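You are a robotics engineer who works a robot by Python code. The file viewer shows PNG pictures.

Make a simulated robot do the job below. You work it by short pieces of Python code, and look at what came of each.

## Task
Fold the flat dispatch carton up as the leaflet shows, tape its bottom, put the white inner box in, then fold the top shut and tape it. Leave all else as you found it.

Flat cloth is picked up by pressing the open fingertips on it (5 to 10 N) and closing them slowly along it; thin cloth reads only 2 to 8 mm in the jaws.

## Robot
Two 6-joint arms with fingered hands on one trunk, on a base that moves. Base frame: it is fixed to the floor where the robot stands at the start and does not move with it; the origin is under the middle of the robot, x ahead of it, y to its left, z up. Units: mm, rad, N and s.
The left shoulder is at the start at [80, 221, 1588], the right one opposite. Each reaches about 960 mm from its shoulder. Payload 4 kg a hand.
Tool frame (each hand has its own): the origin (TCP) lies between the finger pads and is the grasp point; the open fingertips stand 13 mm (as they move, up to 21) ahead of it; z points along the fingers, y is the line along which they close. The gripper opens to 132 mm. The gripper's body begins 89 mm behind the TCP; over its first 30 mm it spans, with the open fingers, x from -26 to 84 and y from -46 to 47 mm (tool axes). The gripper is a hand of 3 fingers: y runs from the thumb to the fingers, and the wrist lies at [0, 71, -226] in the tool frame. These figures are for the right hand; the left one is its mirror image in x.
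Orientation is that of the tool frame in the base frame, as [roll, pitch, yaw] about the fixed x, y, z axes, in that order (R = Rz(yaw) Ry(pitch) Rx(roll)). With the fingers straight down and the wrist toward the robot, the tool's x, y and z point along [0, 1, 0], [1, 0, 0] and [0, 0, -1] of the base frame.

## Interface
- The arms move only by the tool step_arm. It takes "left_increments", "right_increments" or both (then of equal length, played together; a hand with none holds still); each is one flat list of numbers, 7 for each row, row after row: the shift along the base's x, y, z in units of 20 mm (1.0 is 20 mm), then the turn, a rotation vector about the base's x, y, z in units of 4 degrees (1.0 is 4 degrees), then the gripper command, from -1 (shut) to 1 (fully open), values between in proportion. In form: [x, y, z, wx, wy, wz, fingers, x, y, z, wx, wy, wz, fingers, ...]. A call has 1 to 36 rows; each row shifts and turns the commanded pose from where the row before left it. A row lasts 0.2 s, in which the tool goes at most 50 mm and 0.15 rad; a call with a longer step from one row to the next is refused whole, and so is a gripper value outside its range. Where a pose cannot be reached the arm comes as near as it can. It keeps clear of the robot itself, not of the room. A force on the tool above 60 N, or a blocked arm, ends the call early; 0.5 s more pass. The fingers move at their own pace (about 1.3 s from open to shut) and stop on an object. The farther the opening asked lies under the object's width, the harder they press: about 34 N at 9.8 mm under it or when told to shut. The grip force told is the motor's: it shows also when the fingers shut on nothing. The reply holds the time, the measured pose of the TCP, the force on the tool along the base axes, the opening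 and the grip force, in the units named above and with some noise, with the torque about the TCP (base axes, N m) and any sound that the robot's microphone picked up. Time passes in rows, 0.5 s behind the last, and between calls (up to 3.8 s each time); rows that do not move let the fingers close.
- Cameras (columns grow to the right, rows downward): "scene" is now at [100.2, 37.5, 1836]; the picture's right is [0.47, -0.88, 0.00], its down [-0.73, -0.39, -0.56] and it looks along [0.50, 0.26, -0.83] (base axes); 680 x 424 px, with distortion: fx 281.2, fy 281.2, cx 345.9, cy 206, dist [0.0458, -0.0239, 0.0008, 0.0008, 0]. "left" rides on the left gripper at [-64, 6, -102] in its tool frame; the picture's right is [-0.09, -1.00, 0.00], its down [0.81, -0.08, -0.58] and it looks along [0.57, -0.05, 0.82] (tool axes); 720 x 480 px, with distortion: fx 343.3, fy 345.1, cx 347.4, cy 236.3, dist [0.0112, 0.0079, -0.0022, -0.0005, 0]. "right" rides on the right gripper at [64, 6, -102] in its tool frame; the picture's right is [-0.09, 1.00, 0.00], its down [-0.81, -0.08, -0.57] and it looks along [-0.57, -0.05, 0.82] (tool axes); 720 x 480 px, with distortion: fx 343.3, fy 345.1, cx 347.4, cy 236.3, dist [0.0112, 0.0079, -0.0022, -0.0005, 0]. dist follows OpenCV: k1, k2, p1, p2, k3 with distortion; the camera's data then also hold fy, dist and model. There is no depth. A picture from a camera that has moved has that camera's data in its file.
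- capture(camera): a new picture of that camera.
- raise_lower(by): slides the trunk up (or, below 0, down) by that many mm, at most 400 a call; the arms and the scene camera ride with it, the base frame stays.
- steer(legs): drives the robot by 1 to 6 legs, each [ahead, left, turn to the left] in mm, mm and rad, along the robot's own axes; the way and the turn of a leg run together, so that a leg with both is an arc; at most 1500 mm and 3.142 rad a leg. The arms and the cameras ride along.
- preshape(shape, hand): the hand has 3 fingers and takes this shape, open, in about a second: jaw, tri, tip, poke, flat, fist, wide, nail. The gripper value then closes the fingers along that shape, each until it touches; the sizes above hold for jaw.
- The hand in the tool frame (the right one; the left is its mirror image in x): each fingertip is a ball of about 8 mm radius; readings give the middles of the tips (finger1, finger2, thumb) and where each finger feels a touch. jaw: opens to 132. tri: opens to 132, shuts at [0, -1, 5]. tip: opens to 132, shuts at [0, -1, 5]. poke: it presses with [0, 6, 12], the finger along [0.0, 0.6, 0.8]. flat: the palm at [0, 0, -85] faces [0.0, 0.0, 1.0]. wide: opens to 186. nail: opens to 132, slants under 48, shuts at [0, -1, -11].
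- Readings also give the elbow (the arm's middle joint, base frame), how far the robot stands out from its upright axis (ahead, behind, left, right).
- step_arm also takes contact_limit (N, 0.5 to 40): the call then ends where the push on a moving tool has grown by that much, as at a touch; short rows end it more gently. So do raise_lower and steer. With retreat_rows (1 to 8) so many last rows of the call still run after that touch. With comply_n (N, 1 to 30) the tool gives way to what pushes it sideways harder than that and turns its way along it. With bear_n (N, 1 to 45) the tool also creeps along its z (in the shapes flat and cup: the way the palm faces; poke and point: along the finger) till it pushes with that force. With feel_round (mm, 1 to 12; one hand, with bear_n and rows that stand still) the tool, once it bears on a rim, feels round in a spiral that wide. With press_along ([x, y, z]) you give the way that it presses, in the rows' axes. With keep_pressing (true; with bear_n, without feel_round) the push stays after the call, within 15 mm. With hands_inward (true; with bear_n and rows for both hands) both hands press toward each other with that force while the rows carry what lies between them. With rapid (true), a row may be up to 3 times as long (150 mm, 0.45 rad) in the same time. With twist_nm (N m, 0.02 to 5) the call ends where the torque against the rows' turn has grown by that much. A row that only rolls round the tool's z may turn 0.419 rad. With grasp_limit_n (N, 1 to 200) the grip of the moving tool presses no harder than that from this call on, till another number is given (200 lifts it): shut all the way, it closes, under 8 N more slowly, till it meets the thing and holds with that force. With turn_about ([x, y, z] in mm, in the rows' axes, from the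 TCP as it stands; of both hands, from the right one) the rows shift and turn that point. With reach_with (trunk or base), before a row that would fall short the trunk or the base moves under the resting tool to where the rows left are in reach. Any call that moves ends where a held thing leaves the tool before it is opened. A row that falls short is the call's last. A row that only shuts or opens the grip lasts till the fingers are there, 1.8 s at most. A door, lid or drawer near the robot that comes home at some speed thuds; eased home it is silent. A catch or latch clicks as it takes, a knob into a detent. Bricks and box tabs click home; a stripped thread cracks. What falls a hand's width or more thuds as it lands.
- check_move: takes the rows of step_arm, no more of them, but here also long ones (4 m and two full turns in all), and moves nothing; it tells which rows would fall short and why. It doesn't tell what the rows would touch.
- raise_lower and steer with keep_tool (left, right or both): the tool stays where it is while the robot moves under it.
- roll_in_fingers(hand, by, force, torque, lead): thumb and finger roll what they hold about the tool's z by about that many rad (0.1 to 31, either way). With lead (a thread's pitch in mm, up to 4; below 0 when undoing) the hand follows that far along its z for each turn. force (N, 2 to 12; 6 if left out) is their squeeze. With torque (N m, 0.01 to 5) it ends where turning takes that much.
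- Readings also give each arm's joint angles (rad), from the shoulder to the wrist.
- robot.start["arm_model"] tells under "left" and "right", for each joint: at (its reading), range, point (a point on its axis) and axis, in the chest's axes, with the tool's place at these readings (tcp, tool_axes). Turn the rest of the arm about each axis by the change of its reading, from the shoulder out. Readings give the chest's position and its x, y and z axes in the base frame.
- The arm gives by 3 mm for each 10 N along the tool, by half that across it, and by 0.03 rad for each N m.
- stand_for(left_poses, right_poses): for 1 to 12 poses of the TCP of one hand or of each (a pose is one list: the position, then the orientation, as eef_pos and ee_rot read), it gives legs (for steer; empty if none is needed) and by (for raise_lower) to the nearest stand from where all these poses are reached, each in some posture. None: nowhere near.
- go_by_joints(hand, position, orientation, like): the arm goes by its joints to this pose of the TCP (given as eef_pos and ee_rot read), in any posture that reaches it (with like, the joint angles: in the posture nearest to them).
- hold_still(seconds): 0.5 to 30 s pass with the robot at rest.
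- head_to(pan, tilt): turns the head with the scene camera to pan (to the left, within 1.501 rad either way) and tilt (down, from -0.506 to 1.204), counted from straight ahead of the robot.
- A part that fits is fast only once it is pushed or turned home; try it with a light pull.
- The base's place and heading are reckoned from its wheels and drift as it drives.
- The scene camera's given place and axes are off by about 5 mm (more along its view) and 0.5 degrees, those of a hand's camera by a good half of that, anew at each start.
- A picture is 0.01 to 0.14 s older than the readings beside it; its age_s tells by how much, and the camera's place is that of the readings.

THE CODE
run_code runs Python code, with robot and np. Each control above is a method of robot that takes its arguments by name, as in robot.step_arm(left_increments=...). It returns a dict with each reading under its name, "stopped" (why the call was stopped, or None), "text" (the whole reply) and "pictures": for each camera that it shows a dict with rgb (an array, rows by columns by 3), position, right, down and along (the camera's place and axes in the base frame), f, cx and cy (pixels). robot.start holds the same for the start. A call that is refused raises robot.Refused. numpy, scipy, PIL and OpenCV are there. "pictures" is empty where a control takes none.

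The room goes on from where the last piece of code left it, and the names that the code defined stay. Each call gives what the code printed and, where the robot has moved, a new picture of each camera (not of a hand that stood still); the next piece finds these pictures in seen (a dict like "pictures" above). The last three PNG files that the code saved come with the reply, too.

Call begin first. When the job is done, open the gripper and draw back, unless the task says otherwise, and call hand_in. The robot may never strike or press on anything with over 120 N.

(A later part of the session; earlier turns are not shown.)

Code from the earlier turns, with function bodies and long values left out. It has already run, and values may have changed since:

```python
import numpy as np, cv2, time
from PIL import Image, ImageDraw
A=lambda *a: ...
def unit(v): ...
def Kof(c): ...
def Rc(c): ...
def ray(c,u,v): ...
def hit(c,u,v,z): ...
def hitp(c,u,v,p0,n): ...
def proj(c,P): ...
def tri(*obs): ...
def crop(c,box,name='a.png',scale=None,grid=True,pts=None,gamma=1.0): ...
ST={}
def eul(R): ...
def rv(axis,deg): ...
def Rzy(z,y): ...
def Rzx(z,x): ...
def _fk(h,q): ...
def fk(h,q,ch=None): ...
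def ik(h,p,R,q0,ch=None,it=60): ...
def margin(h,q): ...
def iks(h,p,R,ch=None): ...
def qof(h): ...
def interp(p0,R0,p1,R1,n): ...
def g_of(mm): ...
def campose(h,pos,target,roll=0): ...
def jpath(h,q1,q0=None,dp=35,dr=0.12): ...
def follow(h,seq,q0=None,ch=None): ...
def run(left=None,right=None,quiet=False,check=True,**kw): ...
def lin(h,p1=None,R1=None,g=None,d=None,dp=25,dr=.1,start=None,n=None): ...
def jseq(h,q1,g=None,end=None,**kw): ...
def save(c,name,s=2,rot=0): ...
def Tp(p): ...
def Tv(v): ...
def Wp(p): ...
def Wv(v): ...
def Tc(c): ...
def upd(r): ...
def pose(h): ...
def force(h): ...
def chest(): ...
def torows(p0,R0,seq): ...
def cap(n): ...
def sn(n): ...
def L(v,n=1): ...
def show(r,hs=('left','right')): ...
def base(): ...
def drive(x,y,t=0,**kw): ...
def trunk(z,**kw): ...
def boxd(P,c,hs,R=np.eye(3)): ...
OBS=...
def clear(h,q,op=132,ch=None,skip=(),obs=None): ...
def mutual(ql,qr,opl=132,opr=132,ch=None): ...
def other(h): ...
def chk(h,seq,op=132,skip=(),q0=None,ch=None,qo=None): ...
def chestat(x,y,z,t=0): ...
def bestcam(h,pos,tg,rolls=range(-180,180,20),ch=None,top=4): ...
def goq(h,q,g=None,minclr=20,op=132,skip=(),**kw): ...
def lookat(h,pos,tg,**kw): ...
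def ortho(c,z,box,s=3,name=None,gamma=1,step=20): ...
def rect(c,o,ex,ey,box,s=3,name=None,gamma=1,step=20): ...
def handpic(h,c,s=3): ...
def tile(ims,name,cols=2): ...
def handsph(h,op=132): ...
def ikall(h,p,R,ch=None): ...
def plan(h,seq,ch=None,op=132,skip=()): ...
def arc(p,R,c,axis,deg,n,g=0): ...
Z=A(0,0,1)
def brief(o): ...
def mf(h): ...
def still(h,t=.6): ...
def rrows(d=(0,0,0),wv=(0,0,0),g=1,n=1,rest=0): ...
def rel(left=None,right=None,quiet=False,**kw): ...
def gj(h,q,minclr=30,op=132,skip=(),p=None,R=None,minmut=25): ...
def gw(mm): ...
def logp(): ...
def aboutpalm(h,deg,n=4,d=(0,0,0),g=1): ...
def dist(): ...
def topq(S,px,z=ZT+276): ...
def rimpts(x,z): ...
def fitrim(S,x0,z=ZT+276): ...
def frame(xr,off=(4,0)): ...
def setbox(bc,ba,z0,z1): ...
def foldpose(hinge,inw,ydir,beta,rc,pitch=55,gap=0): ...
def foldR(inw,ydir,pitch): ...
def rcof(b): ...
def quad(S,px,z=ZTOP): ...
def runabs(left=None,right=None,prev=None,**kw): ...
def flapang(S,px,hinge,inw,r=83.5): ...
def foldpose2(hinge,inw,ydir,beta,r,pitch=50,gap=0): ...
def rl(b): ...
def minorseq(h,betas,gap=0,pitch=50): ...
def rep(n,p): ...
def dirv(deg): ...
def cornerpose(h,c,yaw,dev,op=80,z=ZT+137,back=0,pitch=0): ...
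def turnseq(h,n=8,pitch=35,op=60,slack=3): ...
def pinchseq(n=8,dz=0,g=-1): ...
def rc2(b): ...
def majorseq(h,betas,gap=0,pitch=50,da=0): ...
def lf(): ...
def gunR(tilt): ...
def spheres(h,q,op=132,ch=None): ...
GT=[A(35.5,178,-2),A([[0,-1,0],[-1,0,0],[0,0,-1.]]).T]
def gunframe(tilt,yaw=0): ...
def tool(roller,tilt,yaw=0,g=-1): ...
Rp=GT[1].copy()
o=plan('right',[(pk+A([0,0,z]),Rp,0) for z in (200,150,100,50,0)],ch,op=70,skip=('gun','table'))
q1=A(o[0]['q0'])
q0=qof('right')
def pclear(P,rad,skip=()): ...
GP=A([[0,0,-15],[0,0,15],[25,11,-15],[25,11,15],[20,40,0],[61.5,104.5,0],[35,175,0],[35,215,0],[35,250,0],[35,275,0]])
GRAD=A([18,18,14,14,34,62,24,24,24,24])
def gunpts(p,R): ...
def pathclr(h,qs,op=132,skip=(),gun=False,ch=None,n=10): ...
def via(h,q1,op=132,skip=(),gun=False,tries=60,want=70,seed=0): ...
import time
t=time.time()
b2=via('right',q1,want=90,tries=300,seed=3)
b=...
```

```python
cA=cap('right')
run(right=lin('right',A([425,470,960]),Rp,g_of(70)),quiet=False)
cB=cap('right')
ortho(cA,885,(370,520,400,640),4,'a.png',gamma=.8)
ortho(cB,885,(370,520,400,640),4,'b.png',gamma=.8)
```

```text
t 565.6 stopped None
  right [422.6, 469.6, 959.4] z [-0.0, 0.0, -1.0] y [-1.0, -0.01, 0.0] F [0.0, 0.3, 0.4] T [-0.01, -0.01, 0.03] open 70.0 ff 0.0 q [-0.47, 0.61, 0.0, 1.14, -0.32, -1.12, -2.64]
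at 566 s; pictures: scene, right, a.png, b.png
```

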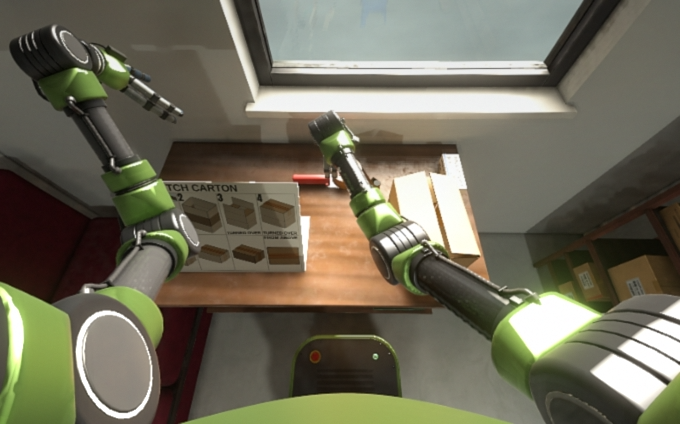

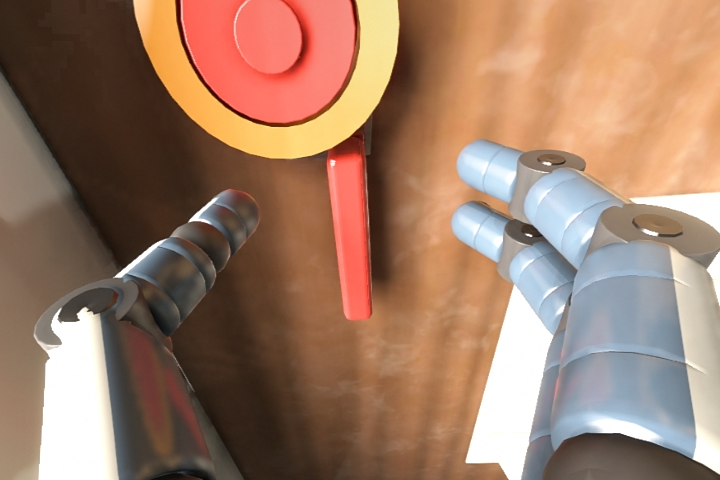

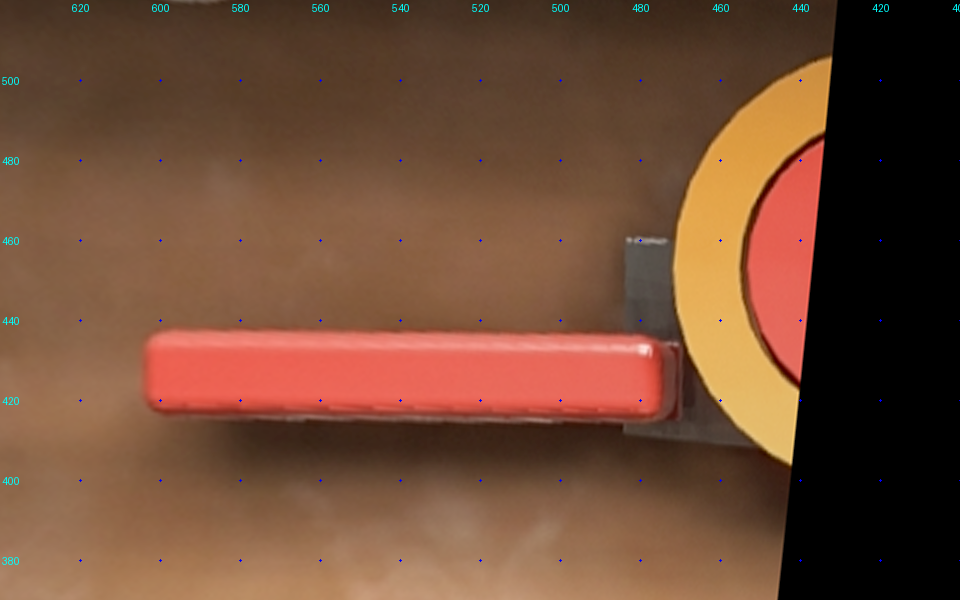

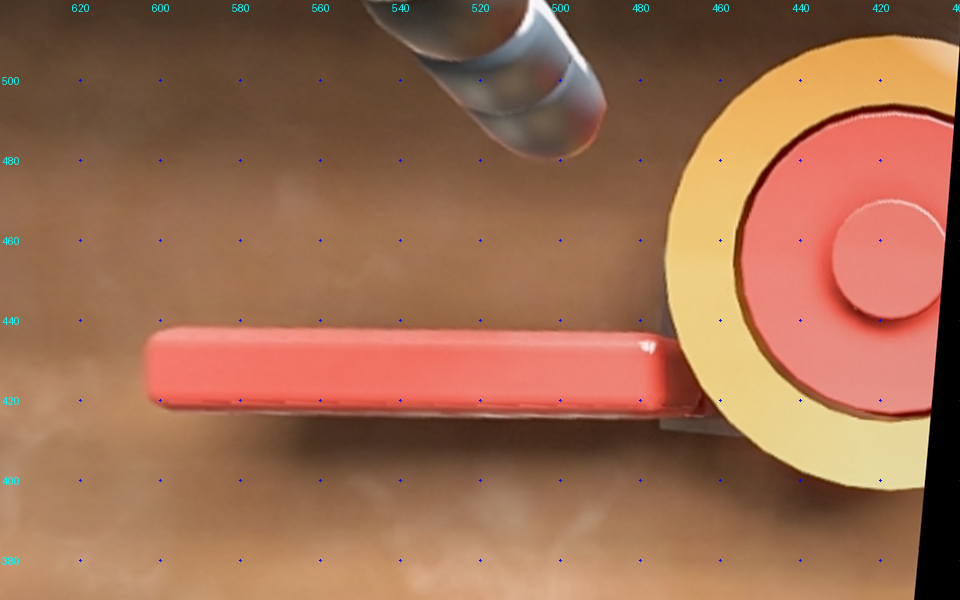

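```python
Rp2=rv(Z,-0.5)@Rp
run(right=lin('right',A([427.2,494,915]),Rp2,g_of(52)),quiet=False)
p,R=pose('right'); 
r=run(right=lin('right',A([427.2,494,863]),Rp2,g_of(52),dp=10),contact_limit=4)
print({k:v for k,v in ST.items() if k.startswith('right') and ('tip' in k or 'touch' in k or 'finger' in k)})
```

```text
t 566.8 stopped None
  right [427.3, 493.5, 915.0] z [0.0, -0.01, -1.0] y [-1.0, 0.01, -0.0] F [0.6, -0.2, 0.3] T [-0.02, -0.03, 0.0] open 51.0 ff 0.0 q [-0.51, 0.68, 0.0, 0.89, -0.4, -0.97, -2.51]
t 569.6 stopped None
  right [430.6, 495.9, 861.3] z [0.0, -0.01, -1.0] y [-1.0, 0.01, -0.0] F [-0.2, -0.0, -0.4] T [0.04, 0.02, -0.03] open 52.2 ff 0.0 q [-0.5, 0.75, 0.0, 0.6, -0.47, -0.77, -2.39]
{'right_finger_force': 0.0, 'right_fingertips': [[12.7, 34.1, 4.9], [-11.1, 33.8, 5.2], [0.0, -35.1, 3.4]]}
at 570 s; pictures: scene, right
```

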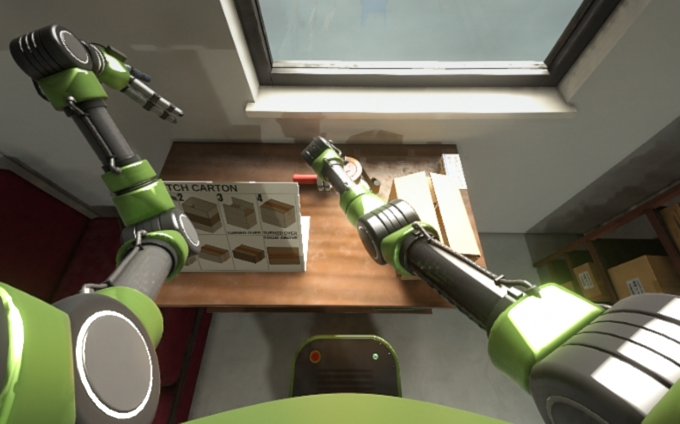

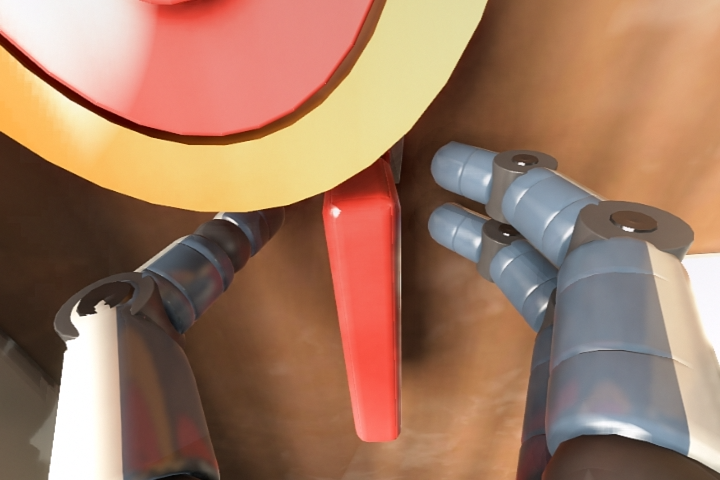

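```python
def fing(h): print({k[len(h)+1:]:v for k,v in ST.items() if k.startswith(h) and ('tip' in k or 'touch' in k or 'finger' in k)})
p,R=pose('right')
rel(right=rrows(A([427.4,494.5,864])-p,g=g_of(40),n=2,rest=1))
p,R=pose('right')
rel(right=rrows(A([427.4,494.5,864])-p,g=g_of(30),n=2,rest=1))
rel(right=rrows(g=-1,n=1,rest=3),grasp_limit_n=200); fing('right')
```

```text
t 571.3 stopped None
  right [426.8, 492.9, 865.9] z [0.0, -0.01, -1.0] y [-1.0, 0.01, -0.0] F [0.1, 0.4, -0.2] T [0.01, -0.0, 0.0] open 39.4 ff 0.0 q [-0.5, 0.71, 0.0, 0.68, -0.45, -0.81, -2.42]
t 572.4 stopped None
  right [425.9, 493.6, 863.0] z [0.0, -0.01, -1.0] y [-1.0, 0.01, -0.0] F [-0.4, 0.4, -0.3] T [0.01, -0.03, 0.04] open 29.8 ff 0.0 q [-0.51, 0.72, 0.0, 0.66, -0.46, -0.8, -2.41]
t 574.4 stopped None
  right [426.4, 493.8, 862.1] z [-0.0, -0.01, -1.0] y [-1.0, 0.01, 0.0] F [-0.5, -0.1, 0.1] T [-0.02, 0.1, 0.02] open 18.6 ff 33.7 q [-0.51, 0.72, 0.0, 0.65, -0.46, -0.8, -2.41]
  + left_mean force [0.16, -0.16, 0.05]
  + right_mean force [0.14, -0.01, 0.16]
  + right_touch [[11.2, 9.3, 5.0], [-12.3, 10.2, 5.0], [-0.3, -12.1, 3.3]]
{'finger_force': 33.7, 'fingertips': [[11.7, 15.9, 5.0], [-12.6, 14.5, 5.6], [-0.4, -17.0, 3.0]], 'touch': [[11.2, 9.3, 5.0], [-12.3, 10.2, 5.0], [-0.3, -12.1, 3.3]]}
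at 574 s; pictures: scene, right
```

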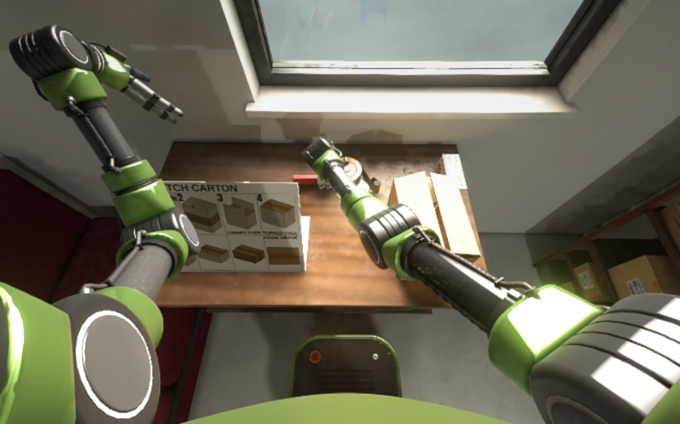

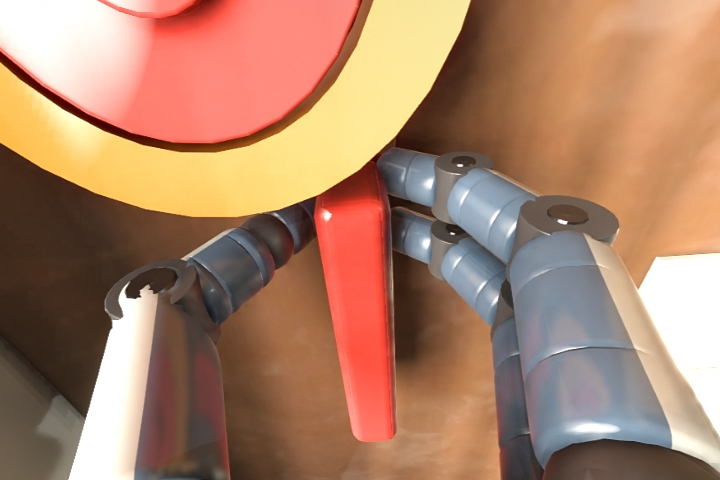

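```python
c0=cap('right'); P0=pose('right')
rel(right=rrows((0,0,20),g=-1,n=8,rest=3)); fing('right')
c1=cap('right')
Image.fromarray(((c0['rgb'].astype(int)+c1['rgb'])//2).astype(np.uint8)).save('a.png')
```

```text
t 577.3 stopped None
  right [427.1, 494.0, 882.9] z [-0.0, 0.0, -1.0] y [-1.0, 0.01, 0.0] F [0.5, -0.2, -3.4] T [0.21, 0.09, 0.04] open 18.7 ff 33.9 q [-0.5, 0.69, 0.0, 0.77, -0.42, -0.88, -2.46]
  + left_mean force [-0.1, -0.07, -0.33]
  + right_mean force [0.07, -0.04, -3.82]
  + right_touch [[12.4, 10.1, 5.3], [-11.5, 9.6, 5.6], [0.1, -12.3, 3.0]]
{'finger_force': 33.9, 'fingertips': [[11.7, 15.9, 5.0], [-12.6, 14.5, 5.6], [-0.4, -17.0, 3.0]], 'touch': [[12.4, 10.1, 5.3], [-11.5, 9.6, 5.6], [0.1, -12.3, 3.0]]}
at 577 s; pictures: scene, right, a.png
```

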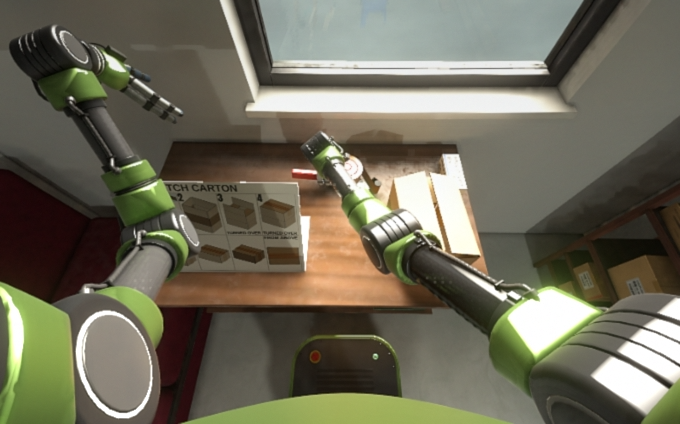

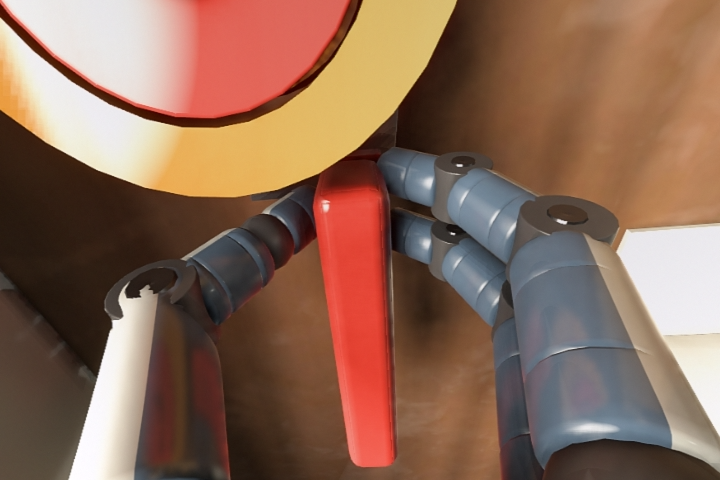

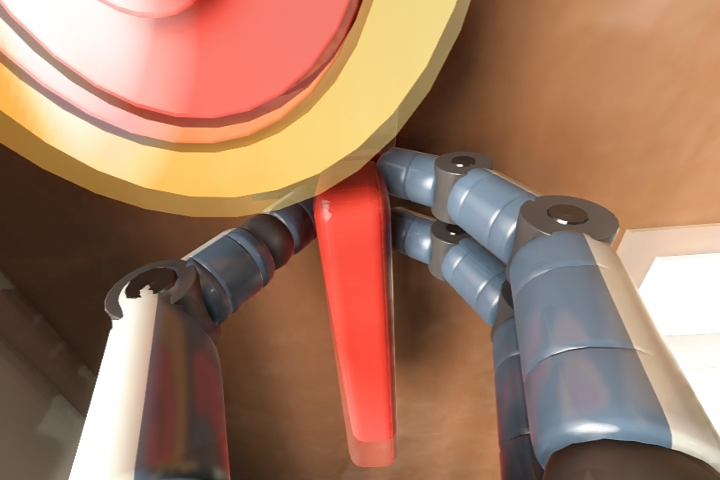

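```python
p,R=pose('right')
piv=A([400,303,838.])
seq=arc(p,R,piv,A([1.,0,0]),42,14,-1)
print(chk('right',seq,op=20,skip=('gun','table')))
q=qof('right')
for s in seq:
    q=ik('right',s[0],s[1],q)
    q=q[0] if isinstance(q,tuple) else q
    print(np.round(s[0]),np.round(q,2),clear('right',q,20,None,('gun','table')))
```

```text
{'err': np.float64(0.0), 'mar': 0.15, 'clr': (25, 'carton', 20), 'mut': (272, 0, 19), 'q': [-0.12, 0.45, 0.0, 1.35, 0.54, -0.99, -2.85]}
[427. 494. 883.] [-0.5   0.72  0.    0.71 -0.43 -0.85 -2.44] (52, 'leaflet', 26)
[427. 491. 893.] [-0.48  0.68  0.    0.82 -0.35 -0.88 -2.49] (63, 'leaflet', 19)
[427. 488. 903.] [-0.46  0.64  0.    0.91 -0.28 -0.9  -2.53] (59, 'carton', 27)
[427. 485. 912.] [-0.44  0.61  0.    0.98 -0.21 -0.91 -2.57] (50, 'carton', 27)
[427. 480. 922.] [-0.41  0.59  0.    1.05 -0.14 -0.93 -2.6 ] (43, 'carton', 27)
[427. 476. 931.] [-0.39  0.56  0.    1.1  -0.08 -0.94 -2.63] (38, 'carton', 27)
[427. 471. 940.] [-0.36  0.54  0.    1.15 -0.01 -0.95 -2.66] (34, 'carton', 27)
[427. 465. 948.] [-0.33  0.53  0.    1.19  0.06 -0.96 -2.68] (31, 'carton', 27)
[427. 459. 957.] [-0.31  0.51  0.    1.23  0.13 -0.96 -2.71] (29, 'carton', 27)
[427. 453. 965.] [-0.28  0.5   0.    1.26  0.19 -0.97 -2.73] (28, 'carton', 27)
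[427. 446. 972.] [-0.25  0.48  0.    1.29  0.26 -0.97 -2.75] (27, 'carton', 27)
[427. 439. 980.] [-0.21  0.47  0.    1.31  0.33 -0.98 -2.78] (26, 'carton', 27)
[427. 431. 987.] [-0.18  0.46  0.    1.33  0.4  -0.98 -2.8 ] (26, 'carton', 27)
[427. 423. 993.] [-0.15  0.45  0.    1.34  0.47 -0.98 -2.82] (26, 'carton', 27)
[427. 415. 999.] [-0.12  0.45  0.    1.35  0.54 -0.99 -2.85] (25, 'carton', 20)
at 577 s; pictures: none, as the robot has not moved
```

```python
def standup(deg,yaw,dy,n=15):
    out=[]
    for i in range(1,n+1):
        s=i/n; Q=rv(Z,yaw*s)@rv(A([1.,0,0]),deg*s)
        out.append((piv+Q@(p-piv)+A([0,dy*s,0]),Q@R,-1))
    return out
for yaw in (-20,-10,0,10,20):
    for dy in (0,40):
        s=standup(46,yaw,dy)
        print(yaw,dy,np.round(s[-1][0]),chk('right',s,op=20,skip=('gun','table')))
```

```text
-20 0 [ 460.  388. 1007.] {'err': np.float64(0.0), 'mar': 0.51, 'clr': (21, 'carton', 20), 'mut': (282, 0, 19), 'q': [-0.12, 0.39, 0.0, 1.42, 0.28, -0.85, -2.44]}
-20 40 [ 460.  428. 1007.] {'err': np.float64(0.0), 'mar': 0.54, 'clr': (22, 'carton', 20), 'mut': (280, 0, 19), 'q': [-0.19, 0.41, 0.0, 1.39, 0.2, -0.82, -2.35]}
-10 0 [ 444.  397. 1007.] {'err': np.float64(0.0), 'mar': 0.32, 'clr': (21, 'carton', 20), 'mut': (283, 0, 19), 'q': [-0.09, 0.41, 0.0, 1.39, 0.48, -0.91, -2.68]}
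-10 40 [ 444.  437. 1007.] {'err': np.float64(0.0), 'mar': 0.4, 'clr': (23, 'carton', 20), 'mut': (280, 0, 19), 'q': [-0.17, 0.43, 0.0, 1.37, 0.41, -0.87, -2.6]}
0 0 [ 427.  403. 1007.] {'err': np.float64(0.0), 'mar': 0.12, 'clr': (24, 'carton', 20), 'mut': (283, 0, 19), 'q': [-0.08, 0.44, 0.0, 1.35, 0.64, -0.99, -2.88]}
0 40 [ 427.  443. 1007.] {'err': np.float64(0.0), 'mar': 0.18, 'clr': (26, 'carton', 20), 'mut': (281, 0, 19), 'q': [-0.15, 0.45, 0.0, 1.33, 0.59, -0.94, -2.82]}
10 0 [ 409.  407. 1007.] {'err': np.float64(5.2), 'mar': 0.0, 'clr': (25, 'carton', 27), 'mut': (284, 0, 19), 'q': [-0.06, 0.47, 0.0, 1.3, 0.77, -1.1, -3.0]}
10 40 [ 409.  447. 1007.] {'err': np.float64(0.3), 'mar': 0.0, 'clr': (25, 'carton', 27), 'mut': (281, 0, 19), 'q': [-0.14, 0.48, 0.0, 1.28, 0.73, -1.04, -3.0]}
20 0 [ 391.  407. 1007.] {'err': np.float64(19.3), 'mar': 0.0, 'clr': (25, 'carton', 27), 'mut': (285, 0, 19), 'q': [-0.05, 0.51, 0.0, 1.23, 0.86, -1.21, -3.0]}
20 40 [ 391.  447. 1007.] {'err': np.float64(15.2), 'mar': 0.0, 'clr': (26, 'carton', 27), 'mut': (282, 0, 19), 'q': [-0.13, 0.52, 0.0, 1.22, 0.83, -1.16, -3.0]}
at 577 s; pictures: none, as the robot has not moved
```

```python
s=standup(46,-10,25,n=18)
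run(right=s[:9]+[s[8]]*2,quiet=False); fing('right')
c2=cap('right')
run(right=s[9:]+[s[-1]]*2,quiet=False); fing('right')
c3=cap('right')
Image.fromarray(((c1['rgb'].astype(int)+c3['rgb'])//2).astype(np.uint8)).save('a.png')
```

```text
t 579.8 stopped None
  right [440.2, 470.8, 954.0] z [0.03, 0.39, -0.92] y [-1.0, 0.1, 0.0] F [-1.1, -0.7, -4.4] T [0.26, 0.09, -0.01] open 18.8 ff 33.4 q [-0.34, 0.54, 0.0, 1.2, 0.0, -0.95, -2.56]
  + left_mean force [-0.18, 0.39, -0.33]
  + right_mean force [-0.3, 0.11, -3.78]
  + right_touch [[12.2, 10.7, 5.2], [-10.8, 10.1, 4.0], [0.3, -11.6, 2.9]]
{'finger_force': 33.4, 'fingertips': [[11.7, 15.9, 5.0], [-12.2, 14.9, 3.5], [-0.4, -17.0, 3.0]], 'touch': [[12.2, 10.7, 5.2], [-10.8, 10.1, 4.0], [0.3, -11.6, 2.9]]}
t 582.1 stopped None
  right [444.4, 421.2, 1008.8] z [0.12, 0.71, -0.7] y [-0.98, 0.17, 0.01] F [0.5, 0.5, -3.2] T [0.21, 0.07, 0.0] open 18.7 ff 33.5 q [-0.14, 0.42, 0.0, 1.4, 0.43, -0.9, -2.62]
  + left_mean force [0.21, 0.19, 0.22]
  + right_mean force [0.13, -0.36, -3.42]
  + right_touch [[11.7, 9.8, 5.0], [-10.8, 10.1, 4.0], [0.5, -11.7, 3.2]]
{'finger_force': 33.5, 'fingertips': [[11.7, 15.9, 5.0], [-12.2, 14.9, 3.5], [-0.4, -17.0, 3.0]], 'touch': [[11.7, 9.8, 5.0], [-10.8, 10.1, 4.0], [0.5, -11.7, 3.2]]}
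at 582 s; pictures: scene, right, a.png
```

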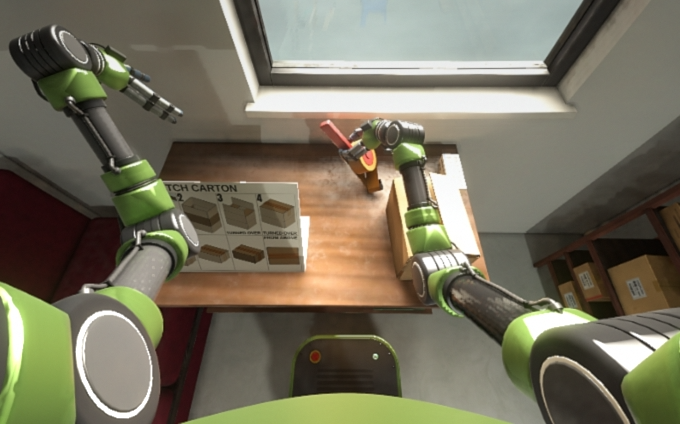

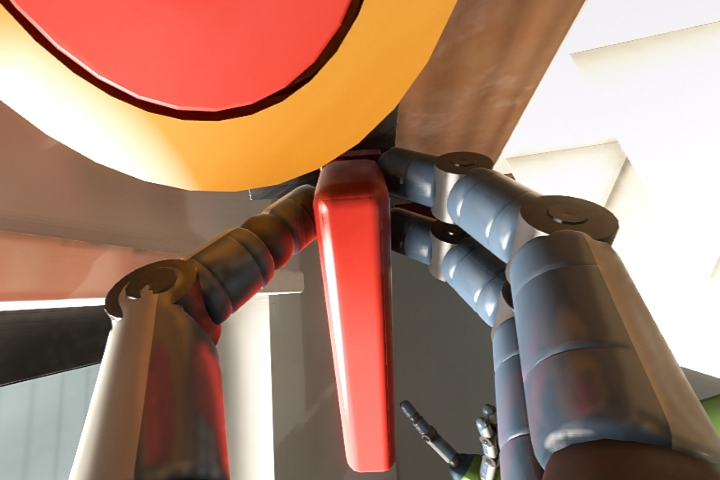

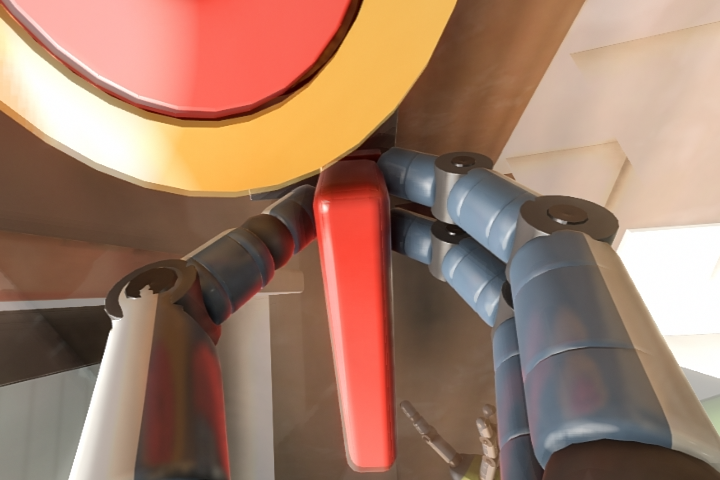

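```python
rel(right=rrows((2,-10,24),wv=(5,0,-3),g=-1,n=8,rest=3)); fing('right')
c4=cap('right')
Image.fromarray(((c4['rgb'].astype(int)+c3['rgb'])//2).astype(np.uint8)).save('a.png')
```

```text
t 584.4 stopped None
  right [447.3, 412.5, 1031.7] z [0.16, 0.76, -0.63] y [-0.97, 0.23, 0.03] F [0.0, -0.4, -3.6] T [0.18, 0.02, 0.01] open 18.7 ff 34.1 q [-0.1, 0.4, 0.0, 1.46, 0.47, -0.91, -2.56]
  + left_mean force [0.05, -0.05, 0.27]
  + right_mean force [0.13, 0.25, -4.05]
  + right_touch [[12.6, 9.9, 5.1], [-11.5, 9.9, 5.2], [0.0, -11.9, 3.3]]
{'finger_force': 34.1, 'fingertips': [[11.7, 15.9, 5.0], [-11.9, 15.3, 4.4], [-0.4, -17.0, 3.0]], 'touch': [[12.6, 9.9, 5.1], [-11.5, 9.9, 5.2], [0.0, -11.9, 3.3]]}
at 584 s; pictures: scene, right, a.png
```

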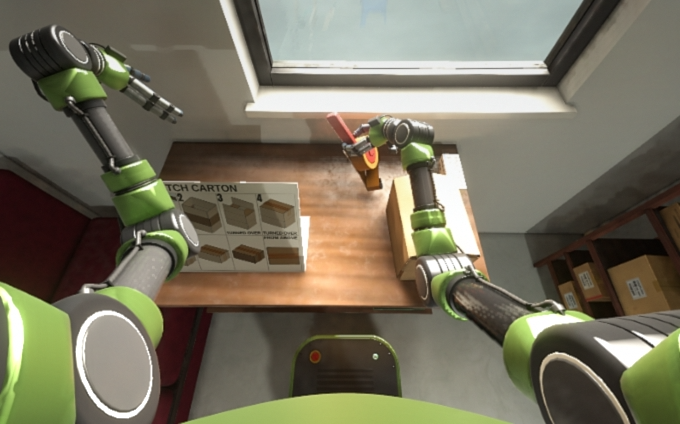

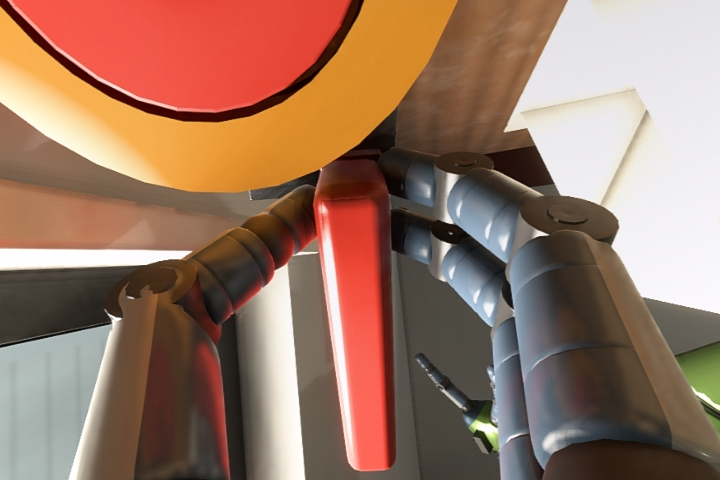

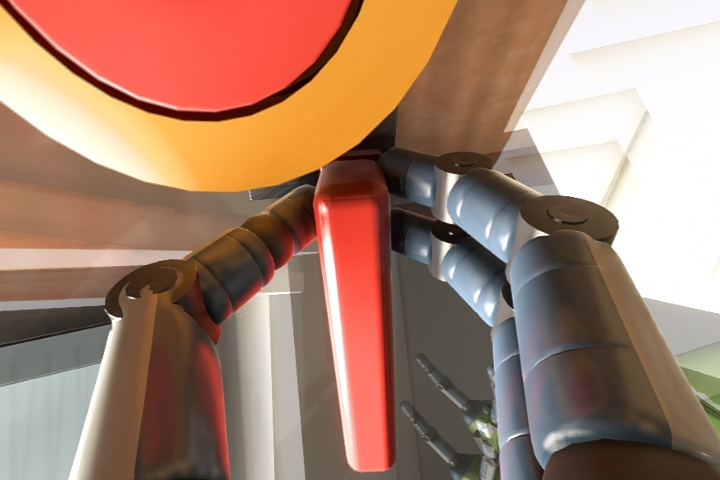

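```python
trunk(1560)
q0=qof('right'); print(q0,pose('right')[0])
pt,Rt,_=tool(A([330,350,1130]),0)
sols=ikall('right',pt,Rt); print(sols)
```

```text
chest [-251.434  426.135 1561.5  ] None
[-0.106  0.398  0.     1.456  0.475 -0.904 -2.56 ] [ 447.692  411.385 1142.   ]
[array([ 0.154,  0.301,  0.   ,  1.657,  1.349, -1.076, -2.699]), array([ 0.154,  0.301,  0.   ,  1.657, -1.793,  1.076,  0.442])]
at 586 s; pictures: scene, right, left
```

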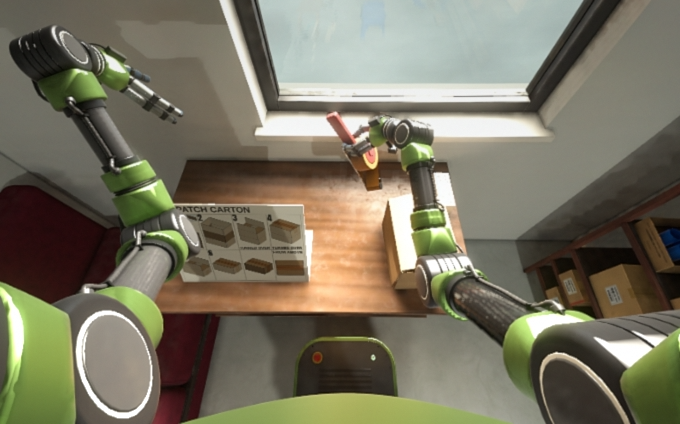

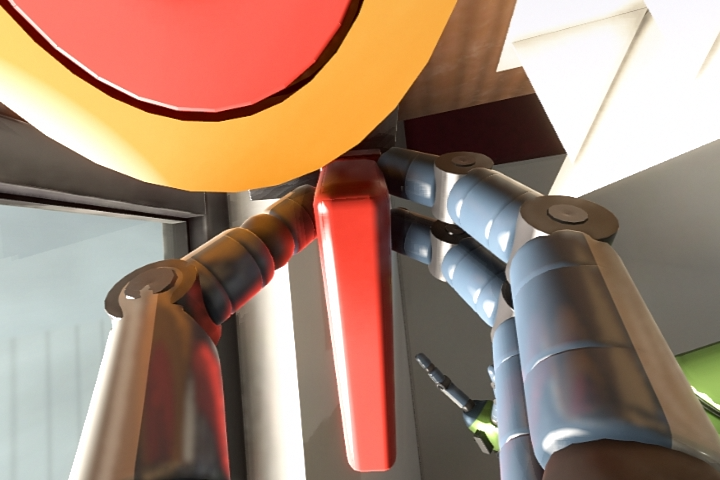

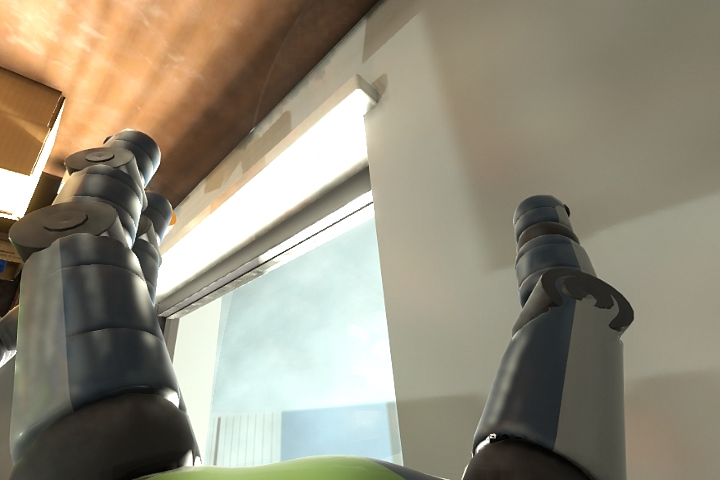

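```python
p0_,R0_=P0
Gw=rv(Z,-0.4); 
# gun origin (roller centre) in table frame at grasp: handle centre line between the touches
hc=p0_+R0_@A([0,-1.2,0]); 
o_g=A([hc[0],417-104.5,869.])-Gw@A([35.5,0,0])
def gt_of(phi):
    # gun turned about tool y through (0,0,4)
    Rgt=R0_.T@Gw; og=R0_.T@(o_g-p0_); Q=rv(A([0,1.,0]),phi); c=A([0,0,4.])
    Rgt=Q@Rgt; og=c+Q@(og-c)
    return [-Rgt.T@og,Rgt.T]
def gproj(c,P,GTx,pr):
    p,R=pr; G=R@GTx[1].T; return proj(c,(p-G@GTx[0])+A(P)@G.T)
th=np.radians(np.arange(0,360,10)); RIM=np.c_[61.5+54*np.cos(th),104.5+54*np.sin(th),np.full(36,25.)]
HE=A([[35.5,290,16],[35.5,163,16]])
print('c0',gproj(c0,HE,gt_of(0),P0), gproj(c0,RIM,gt_of(0),P0)[7:12].round(0).tolist())
c5=cap('right'); P5=pose('right')
for phi in (-9,-8,-7,-6,6,7,8): print(phi,gproj(c5,HE,gt_of(phi),P5).round(1).tolist(), gproj(c5,RIM,gt_of(phi),P5)[9:11].round(0).tolist())
q1=sols[1]
for s in np.linspace(0,1,11):
    q=q0+(q1-q0)*s; p,R=fk('right',q)[:2]; print(np.round(p),np.round(R[2],2),clear('right',q,20,None,('gun',)),pclear(gunpts(p,R),GRAD,('gun',)))
```

```text
c0 [[363.697 436.932]
 [330.62  202.959]] [[138.0, 209.0], [179.0, 214.0], [219.0, 214.0], [257.0, 208.0], [293.0, 196.0]]
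-9 [[362.2, 483.2], [325.5, 192.8]] [[210.0, 196.0], [249.0, 189.0]]
-8 [[362.2, 478.9], [325.7, 195.0]] [[211.0, 199.0], [249.0, 193.0]]
-7 [[362.1, 474.7], [325.8, 197.1]] [[211.0, 202.0], [249.0, 196.0]]
-6 [[362.1, 470.5], [325.9, 199.3]] [[211.0, 206.0], [249.0, 199.0]]
6 [[361.2, 423.5], [328.0, 225.5]] [[214.0, 244.0], [253.0, 238.0]]
7 [[361.1, 419.9], [328.2, 227.7]] [[215.0, 247.0], [253.0, 241.0]]
8 [[361.0, 416.2], [328.4, 229.9]] [[215.0, 250.0], [253.0, 244.0]]
[ 444.  410. 1146.] [-0.78  0.03 -0.63] (120, 'carton', 16) (39, 'carton')
[ 498.  367. 1173.] [-0.84 -0.05 -0.54] (105, 'wall', 9) (31, 'sill')
[ 535.  324. 1217.] [-0.91 -0.14 -0.38] (74, 'wall', 8) (33, 'wall')
[ 552.  292. 1271.] [-0.96 -0.22 -0.17] (59, 'wall', 8) (7, 'wall')
[ 547.  278. 1326.] [-0.95 -0.29  0.04] (65, 'wall', 8) (-2, 'wall')
[ 526.  283. 1370.] [-0.91 -0.37  0.2 ] (86, 'wall', 8) (5, 'wall')
[ 494.  301. 1394.] [-0.86 -0.43  0.28] (118, 'wall', 8) (26, 'wall')
[ 458.  324. 1395.] [-0.85 -0.46  0.26] (122, 'carton', 27) (58, 'wall')
[ 422.  344. 1376.] [-0.89 -0.42  0.19] (123, 'carton', 27) (96, 'wall')
[ 391.  353. 1345.] [-0.96 -0.26  0.09] (124, 'carton', 27) (129, 'carton')
[ 365.  352. 1308.] [-1. -0. -0.] (125, 'carton', 27) (68, 'carton')
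at 586 s; pictures: none, as the robot has not moved
```

```python
GT0=[x.copy() for x in GT]
o_g=o_g-A([1.3,0,0])
GT[:]=gt_of(-7.5); print(GT)
pt,Rt,_=tool(A([380,370,1140]),0)
s=lin('right',pt,Rt,-1,dp=12,dr=.05)
print(len(s),chk('right',s,op=20,skip=('gun',)),min(pclear(gunpts(a,b),GRAD,('gun',)) for a,b,_ in s))
run(right=s+[s[-1]]*2); fing('right')
OBS.pop('gun')
drive(-370,420)
q0=qof('right'); p,R=pose('right')
sols=ikall('right',p,R); print(sols)
q1=[x for x in sols if x[5]>0][0]
for s in np.linspace(0,1,11):
    q=q0+(q1-q0)*s; p,R=fk('right',q)[:2]; print(np.round(p),np.round(R[2],2),clear('right',q,20,None),pclear(gunpts(p,R),GRAD))
```

```text
[array([ 34.335, 181.857,  -6.937]), array([[-0.002, -1.   , -0.001],
       [-0.991,  0.002, -0.136],
       [ 0.136,  0.001, -0.991]])]
16 {'err': np.float64(0.2), 'mar': 0.34, 'clr': (121, 'carton', 27), 'mut': (366, 28, 28), 'q': [0.09, 0.45, 0.0, 1.56, 1.18, -1.08, -2.65]} (50, 'carton')
t 590.2 stopped None
  right [412.5, 377.0, 1320.7] z [-0.0, 0.99, -0.14] y [-1.0, -0.0, 0.0] F [-0.4, -0.4, -3.8] T [-0.01, 0.07, 0.02] open 18.7 ff 33.8 q [0.09, 0.44, 0.0, 1.58, 1.18, -1.09, -2.64]
  + left_mean force [-0.19, 0.15, 0.06]
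  + right_mean force [-0.26, -0.08, -3.68]
  + right_touch [[11.9, 9.8, 2.9], [-11.0, 10.4, 5.3], [0.0, -12.1, 3.0]]
{'finger_force': 33.8, 'fingertips': [[12.6, 15.0, 3.5], [-11.9, 15.3, 4.4], [-0.4, -17.0, 3.0]], 'touch': [[11.9, 9.8, 2.9], [-11.0, 10.4, 5.3], [0.0, -12.1, 3.0]]}
base (array([-369.892,  426.452]), 0.008000000000000007) None
[array([ 0.087,  0.453,  0.   ,  1.562,  1.175, -1.088, -2.651]), array([ 0.088,  0.453,  0.   ,  1.562, -1.967,  1.088,  0.491])]
[ 301.  382. 1322.] [-0.99  0.   -0.14] (176, 'carton', 21) (94, 'carton')
[ 370.  347. 1316.] [-0.99  0.11 -0.13] (176, 'carton', 21) (82, 'carton')
[ 423.  298. 1330.] [-0.99  0.12 -0.07] (176, 'carton', 21) (94, 'carton')
[ 451.  252. 1364.] [-1.    0.05  0.07] (159, 'wall', 8) (99, 'wall')
[ 454.  227. 1411.] [-0.97 -0.07  0.24] (158, 'wall', 8) (83, 'wall')
[ 436.  232. 1454.] [-0.9  -0.21  0.39] (176, 'carton', 21) (86, 'wall')
[ 406.  265. 1477.] [-0.82 -0.36  0.44] (176, 'carton', 21) (104, 'wall')
[ 374.  310. 1470.] [-0.8  -0.46  0.38] (176, 'carton', 21) (132, 'wall')
[ 345.  352. 1434.] [-0.86 -0.46  0.22] (176, 'carton', 21) (165, 'wall')
[ 322.  378. 1381.] [-0.95 -0.3   0.03] (176, 'carton', 21) (153, 'carton')
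[ 305.  384. 1320.] [-0.99  0.01 -0.14] (176, 'carton', 21) (93, 'carton')
at 592 s; pictures: scene, right, left
```

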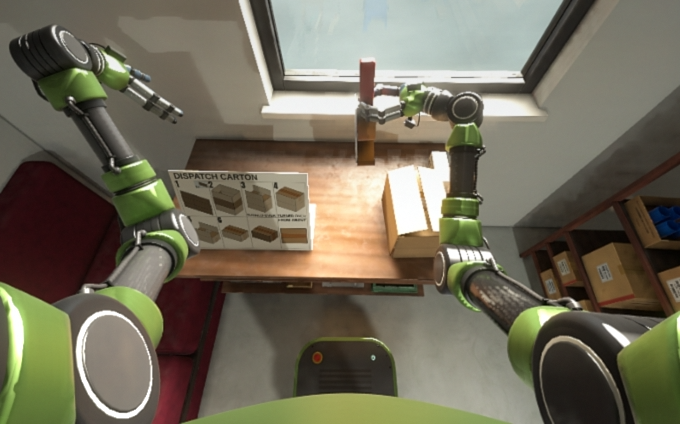

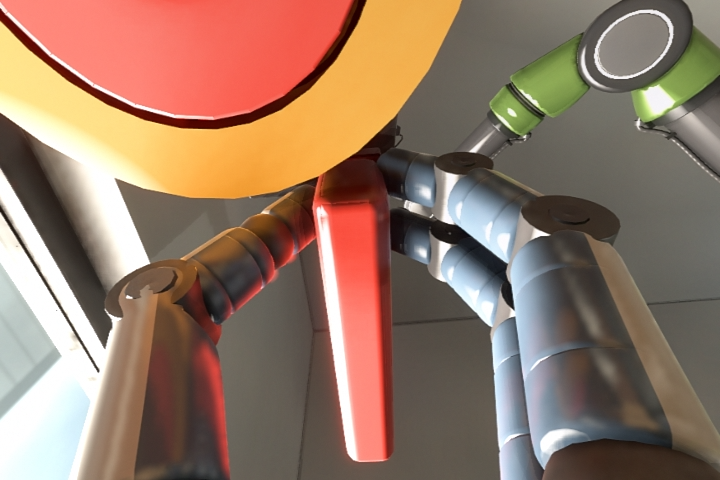

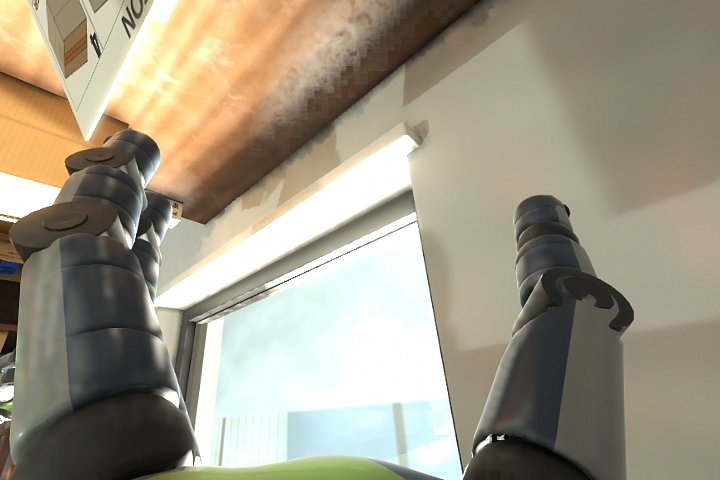

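```python
qs=[q0+(q1-q0)*s for s in np.linspace(0,1,35)[1:]]
seq=[(*fk('right',q)[:2],-1) for q in qs]
run(right=seq+[seq[-1]]*2,check=False); fing('right')
```

```text
t 599.7 stopped None
  right [300.9, 384.1, 1321.0] z [-0.02, 0.99, -0.14] y [-1.0, -0.02, 0.01] F [-0.5, -0.3, -3.7] T [0.06, 0.06, 0.0] open 19.0 ff 34.0 q [0.09, 0.45, 0.0, 1.58, -1.97, 1.09, 0.5]
  + left_mean force [0.03, 0.07, -0.29]
  + right_mean force [0.38, 0.0, -5.22]
  + right_touch [[12.8, 10.2, 3.1], [-11.0, 9.1, 4.5], [-0.1, -11.9, 2.0]]
{'finger_force': 34.0, 'fingertips': [[12.6, 15.0, 3.5], [-12.4, 14.4, 4.8], [-0.4, -17.0, 3.0]], 'touch': [[12.8, 10.2, 3.1], [-11.0, 9.1, 4.5], [-0.1, -11.9, 2.0]]}
at 600 s; pictures: scene, left
```

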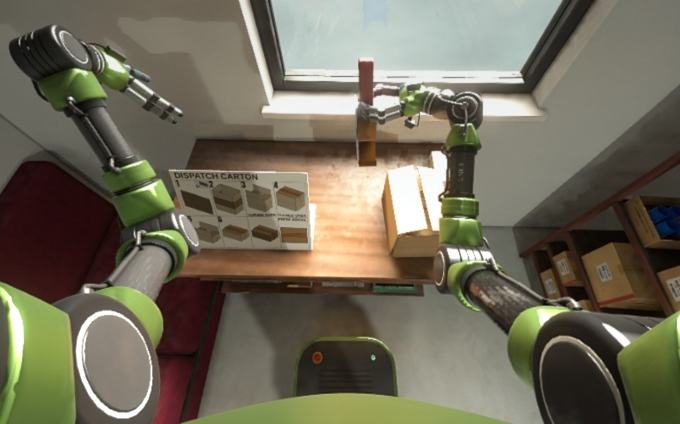

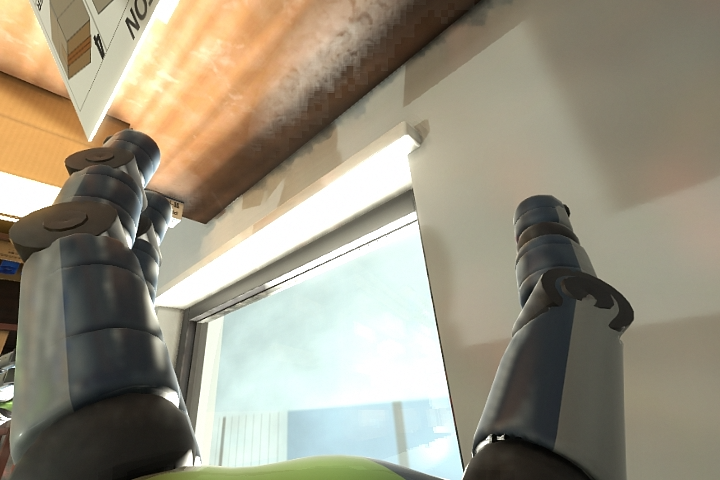

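```python
GT[:]=gt_of(-5.2)
CC=A([203,191.]); CY=3.5; ZC=1027.5
def cp(a,b,z): # carton coords: a along seam (away), b left, z abs
    v=dirv(CY)*a+dirv(CY+90)*b; return A([CC[0]+v[0],CC[1]+v[1],z])
HL=124
def strokeseq(zt):
    s=[tool(cp(HL+12,0,zt-50),0,CY),tool(cp(HL+12,0,zt+12),0,CY)]
    s+=[tool(cp(a,0,zt+12),0,CY) for a in np.linspace(HL,-HL,7)]
    s+=[tool(cp(-HL-12,0,zt),t,CY) for t in (-20,-40,-60)]
    s+=[tool(cp(-HL-12,0,zt-65),t,CY) for t in (-60,-40,-20)]
    return s
def pressA(a,lean,z,gap=40):
    R=rv(Z,CY)@Rzy(A([np.sin(np.radians(lean)),0,-np.cos(np.radians(lean))]),A([0,-1.,0]))
    return cp(a,0,z),R,g_of(gap)
def pressB(a,b,z,lean=30,az=-60):
    zt=dirv(az)*np.sin(np.radians(lean))-Z*np.cos(np.radians(lean))
    return cp(a,b,z),Rzy(zt,dirv(az+180)),-1
for b in [(-370,190),(-340,280),(-400,190),(-370,280),(-400,280),(-370,350)]:
    for cz in (1420,1480):
        ch=chestat(*b,cz)
        o=[d for d in plan('right',strokeseq(ZC),ch,op=20,skip=('carton',)) if d['q0'][5]>0]
        oA=plan('left',[pressA(-100,25,ZC+90),pressA(-100,25,ZC+13)],ch,op=40,skip=('carton',))
        oB=plan('left',[pressB(80,62,ZC+90),pressB(80,62,ZC+13)],ch,op=0,skip=('carton',))
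        print(b,cz,'R',[(d['mar'],d['sing'],d['clr'][:2],d['q1']) for d in o[:1]],'\n    A',brief(oA),'\n    B',brief(oB))
```

```text
(-370, 190) 1420 R [(0.18, 0.95, (172, 'sill'), [0.04, -0.27, 0.0, 2.23, -1.65, 0.97, 0.04])] 
    A [] 
    B [(0.6, 1.3, (125, 'leaflet'), [-0.0, 0.43, 0.0, 1.81, 0.96, -1.41, 2.39])]
(-370, 190) 1480 R [(0.33, 0.92, (172, 'sill'), [0.04, -0.3, 0.0, 2.07, -1.53, 0.96, -0.19])] 
    A [] 
    B [(0.68, 1.22, (125, 'leaflet'), [-0.0, 0.36, 0.0, 1.73, 0.99, -1.33, 2.26])]
(-340, 280) 1420 R [(0.17, 1.11, (172, 'sill'), [0.4, -0.3, 0.0, 2.25, -1.51, 1.3, 0.02])] 
    A [] 
    B [(0.54, 1.18, (125, 'leaflet'), [-0.2, 0.38, 0.0, 1.89, -2.33, 1.31, -0.63])]
(-340, 280) 1480 R [(0.16, 1.08, (172, 'sill'), [0.4, -0.33, 0.0, 2.09, -1.46, 1.32, -0.17])] 
    A [] 
    B [(0.62, 1.07, (125, 'leaflet'), [-0.2, 0.31, 0.0, 1.81, 0.85, -1.21, 2.38])]
(-400, 190) 1420 R [(0.24, 0.93, (172, 'sill'), [0.03, -0.19, 0.0, 2.15, -1.66, 0.97, 0.05])] 
    A [] 
    B [(0.62, 1.28, (125, 'leaflet'), [-0.0, 0.5, 0.0, 1.7, 0.97, -1.39, 2.35])]
(-400, 190) 1480 R [(0.39, 0.91, (172, 'sill'), [0.03, -0.22, 0.0, 2.0, -1.54, 0.96, -0.17])] 
    A [] 
    B [(0.7, 1.2, (125, 'leaflet'), [-0.0, 0.43, 0.0, 1.62, 1.0, -1.3, 2.22])]
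(-370, 280) 1420 R [(0.23, 1.09, (172, 'sill'), [0.36, -0.22, 0.0, 2.18, -1.53, 1.26, 0.04])] 
    A [] 
    B [(0.55, 1.16, (125, 'leaflet'), [-0.19, 0.45, 0.0, 1.78, -2.31, 1.29, -0.67])]
(-370, 280) 1480 R [(0.24, 1.06, (172, 'sill'), [0.36, -0.25, 0.0, 2.03, -1.48, 1.28, -0.15])] 
    A [] 
    B [(0.66, 1.06, (125, 'leaflet'), [-0.19, 0.38, 0.0, 1.7, 0.87, -1.19, 2.35])]
(-400, 280) 1420 R [(0.29, 1.07, (172, 'sill'), [0.32, -0.14, 0.0, 2.11, -1.55, 1.23, 0.04])] 
    A [] 
    B [(0.58, 1.14, (125, 'leaflet'), [-0.18, 0.52, 0.0, 1.66, 0.85, -1.26, 2.43])]
(-400, 280) 1480 R [(0.31, 1.05, (172, 'sill'), [0.32, -0.18, 0.0, 1.97, -1.48, 1.24, -0.15])] 
    A [] 
    B [(0.7, 1.05, (125, 'leaflet'), [-0.18, 0.45, 0.0, 1.58, 0.89, -1.17, 2.3])]
(-370, 350) 1420 R [(0.14, 1.19, (172, 'sill'), [0.57, -0.14, 0.0, 2.11, -1.46, 1.46, 0.06])] 
    A [] 
    B [(0.47, 1.05, (125, 'leaflet'), [-0.32, 0.49, 0.0, 1.71, 0.73, -1.19, 2.53])]
(-370, 350) 1480 R [(0.05, 1.17, (172, 'sill'), [0.57, -0.17, 0.0, 1.96, -1.44, 1.48, -0.12])] 
    A [] 
    B [(0.59, 0.95, (125, 'leaflet'), [-0.32, 0.42, 0.0, 1.63, 0.78, -1.08, 2.42])]
at 600 s; pictures: none, as the robot has not moved
```

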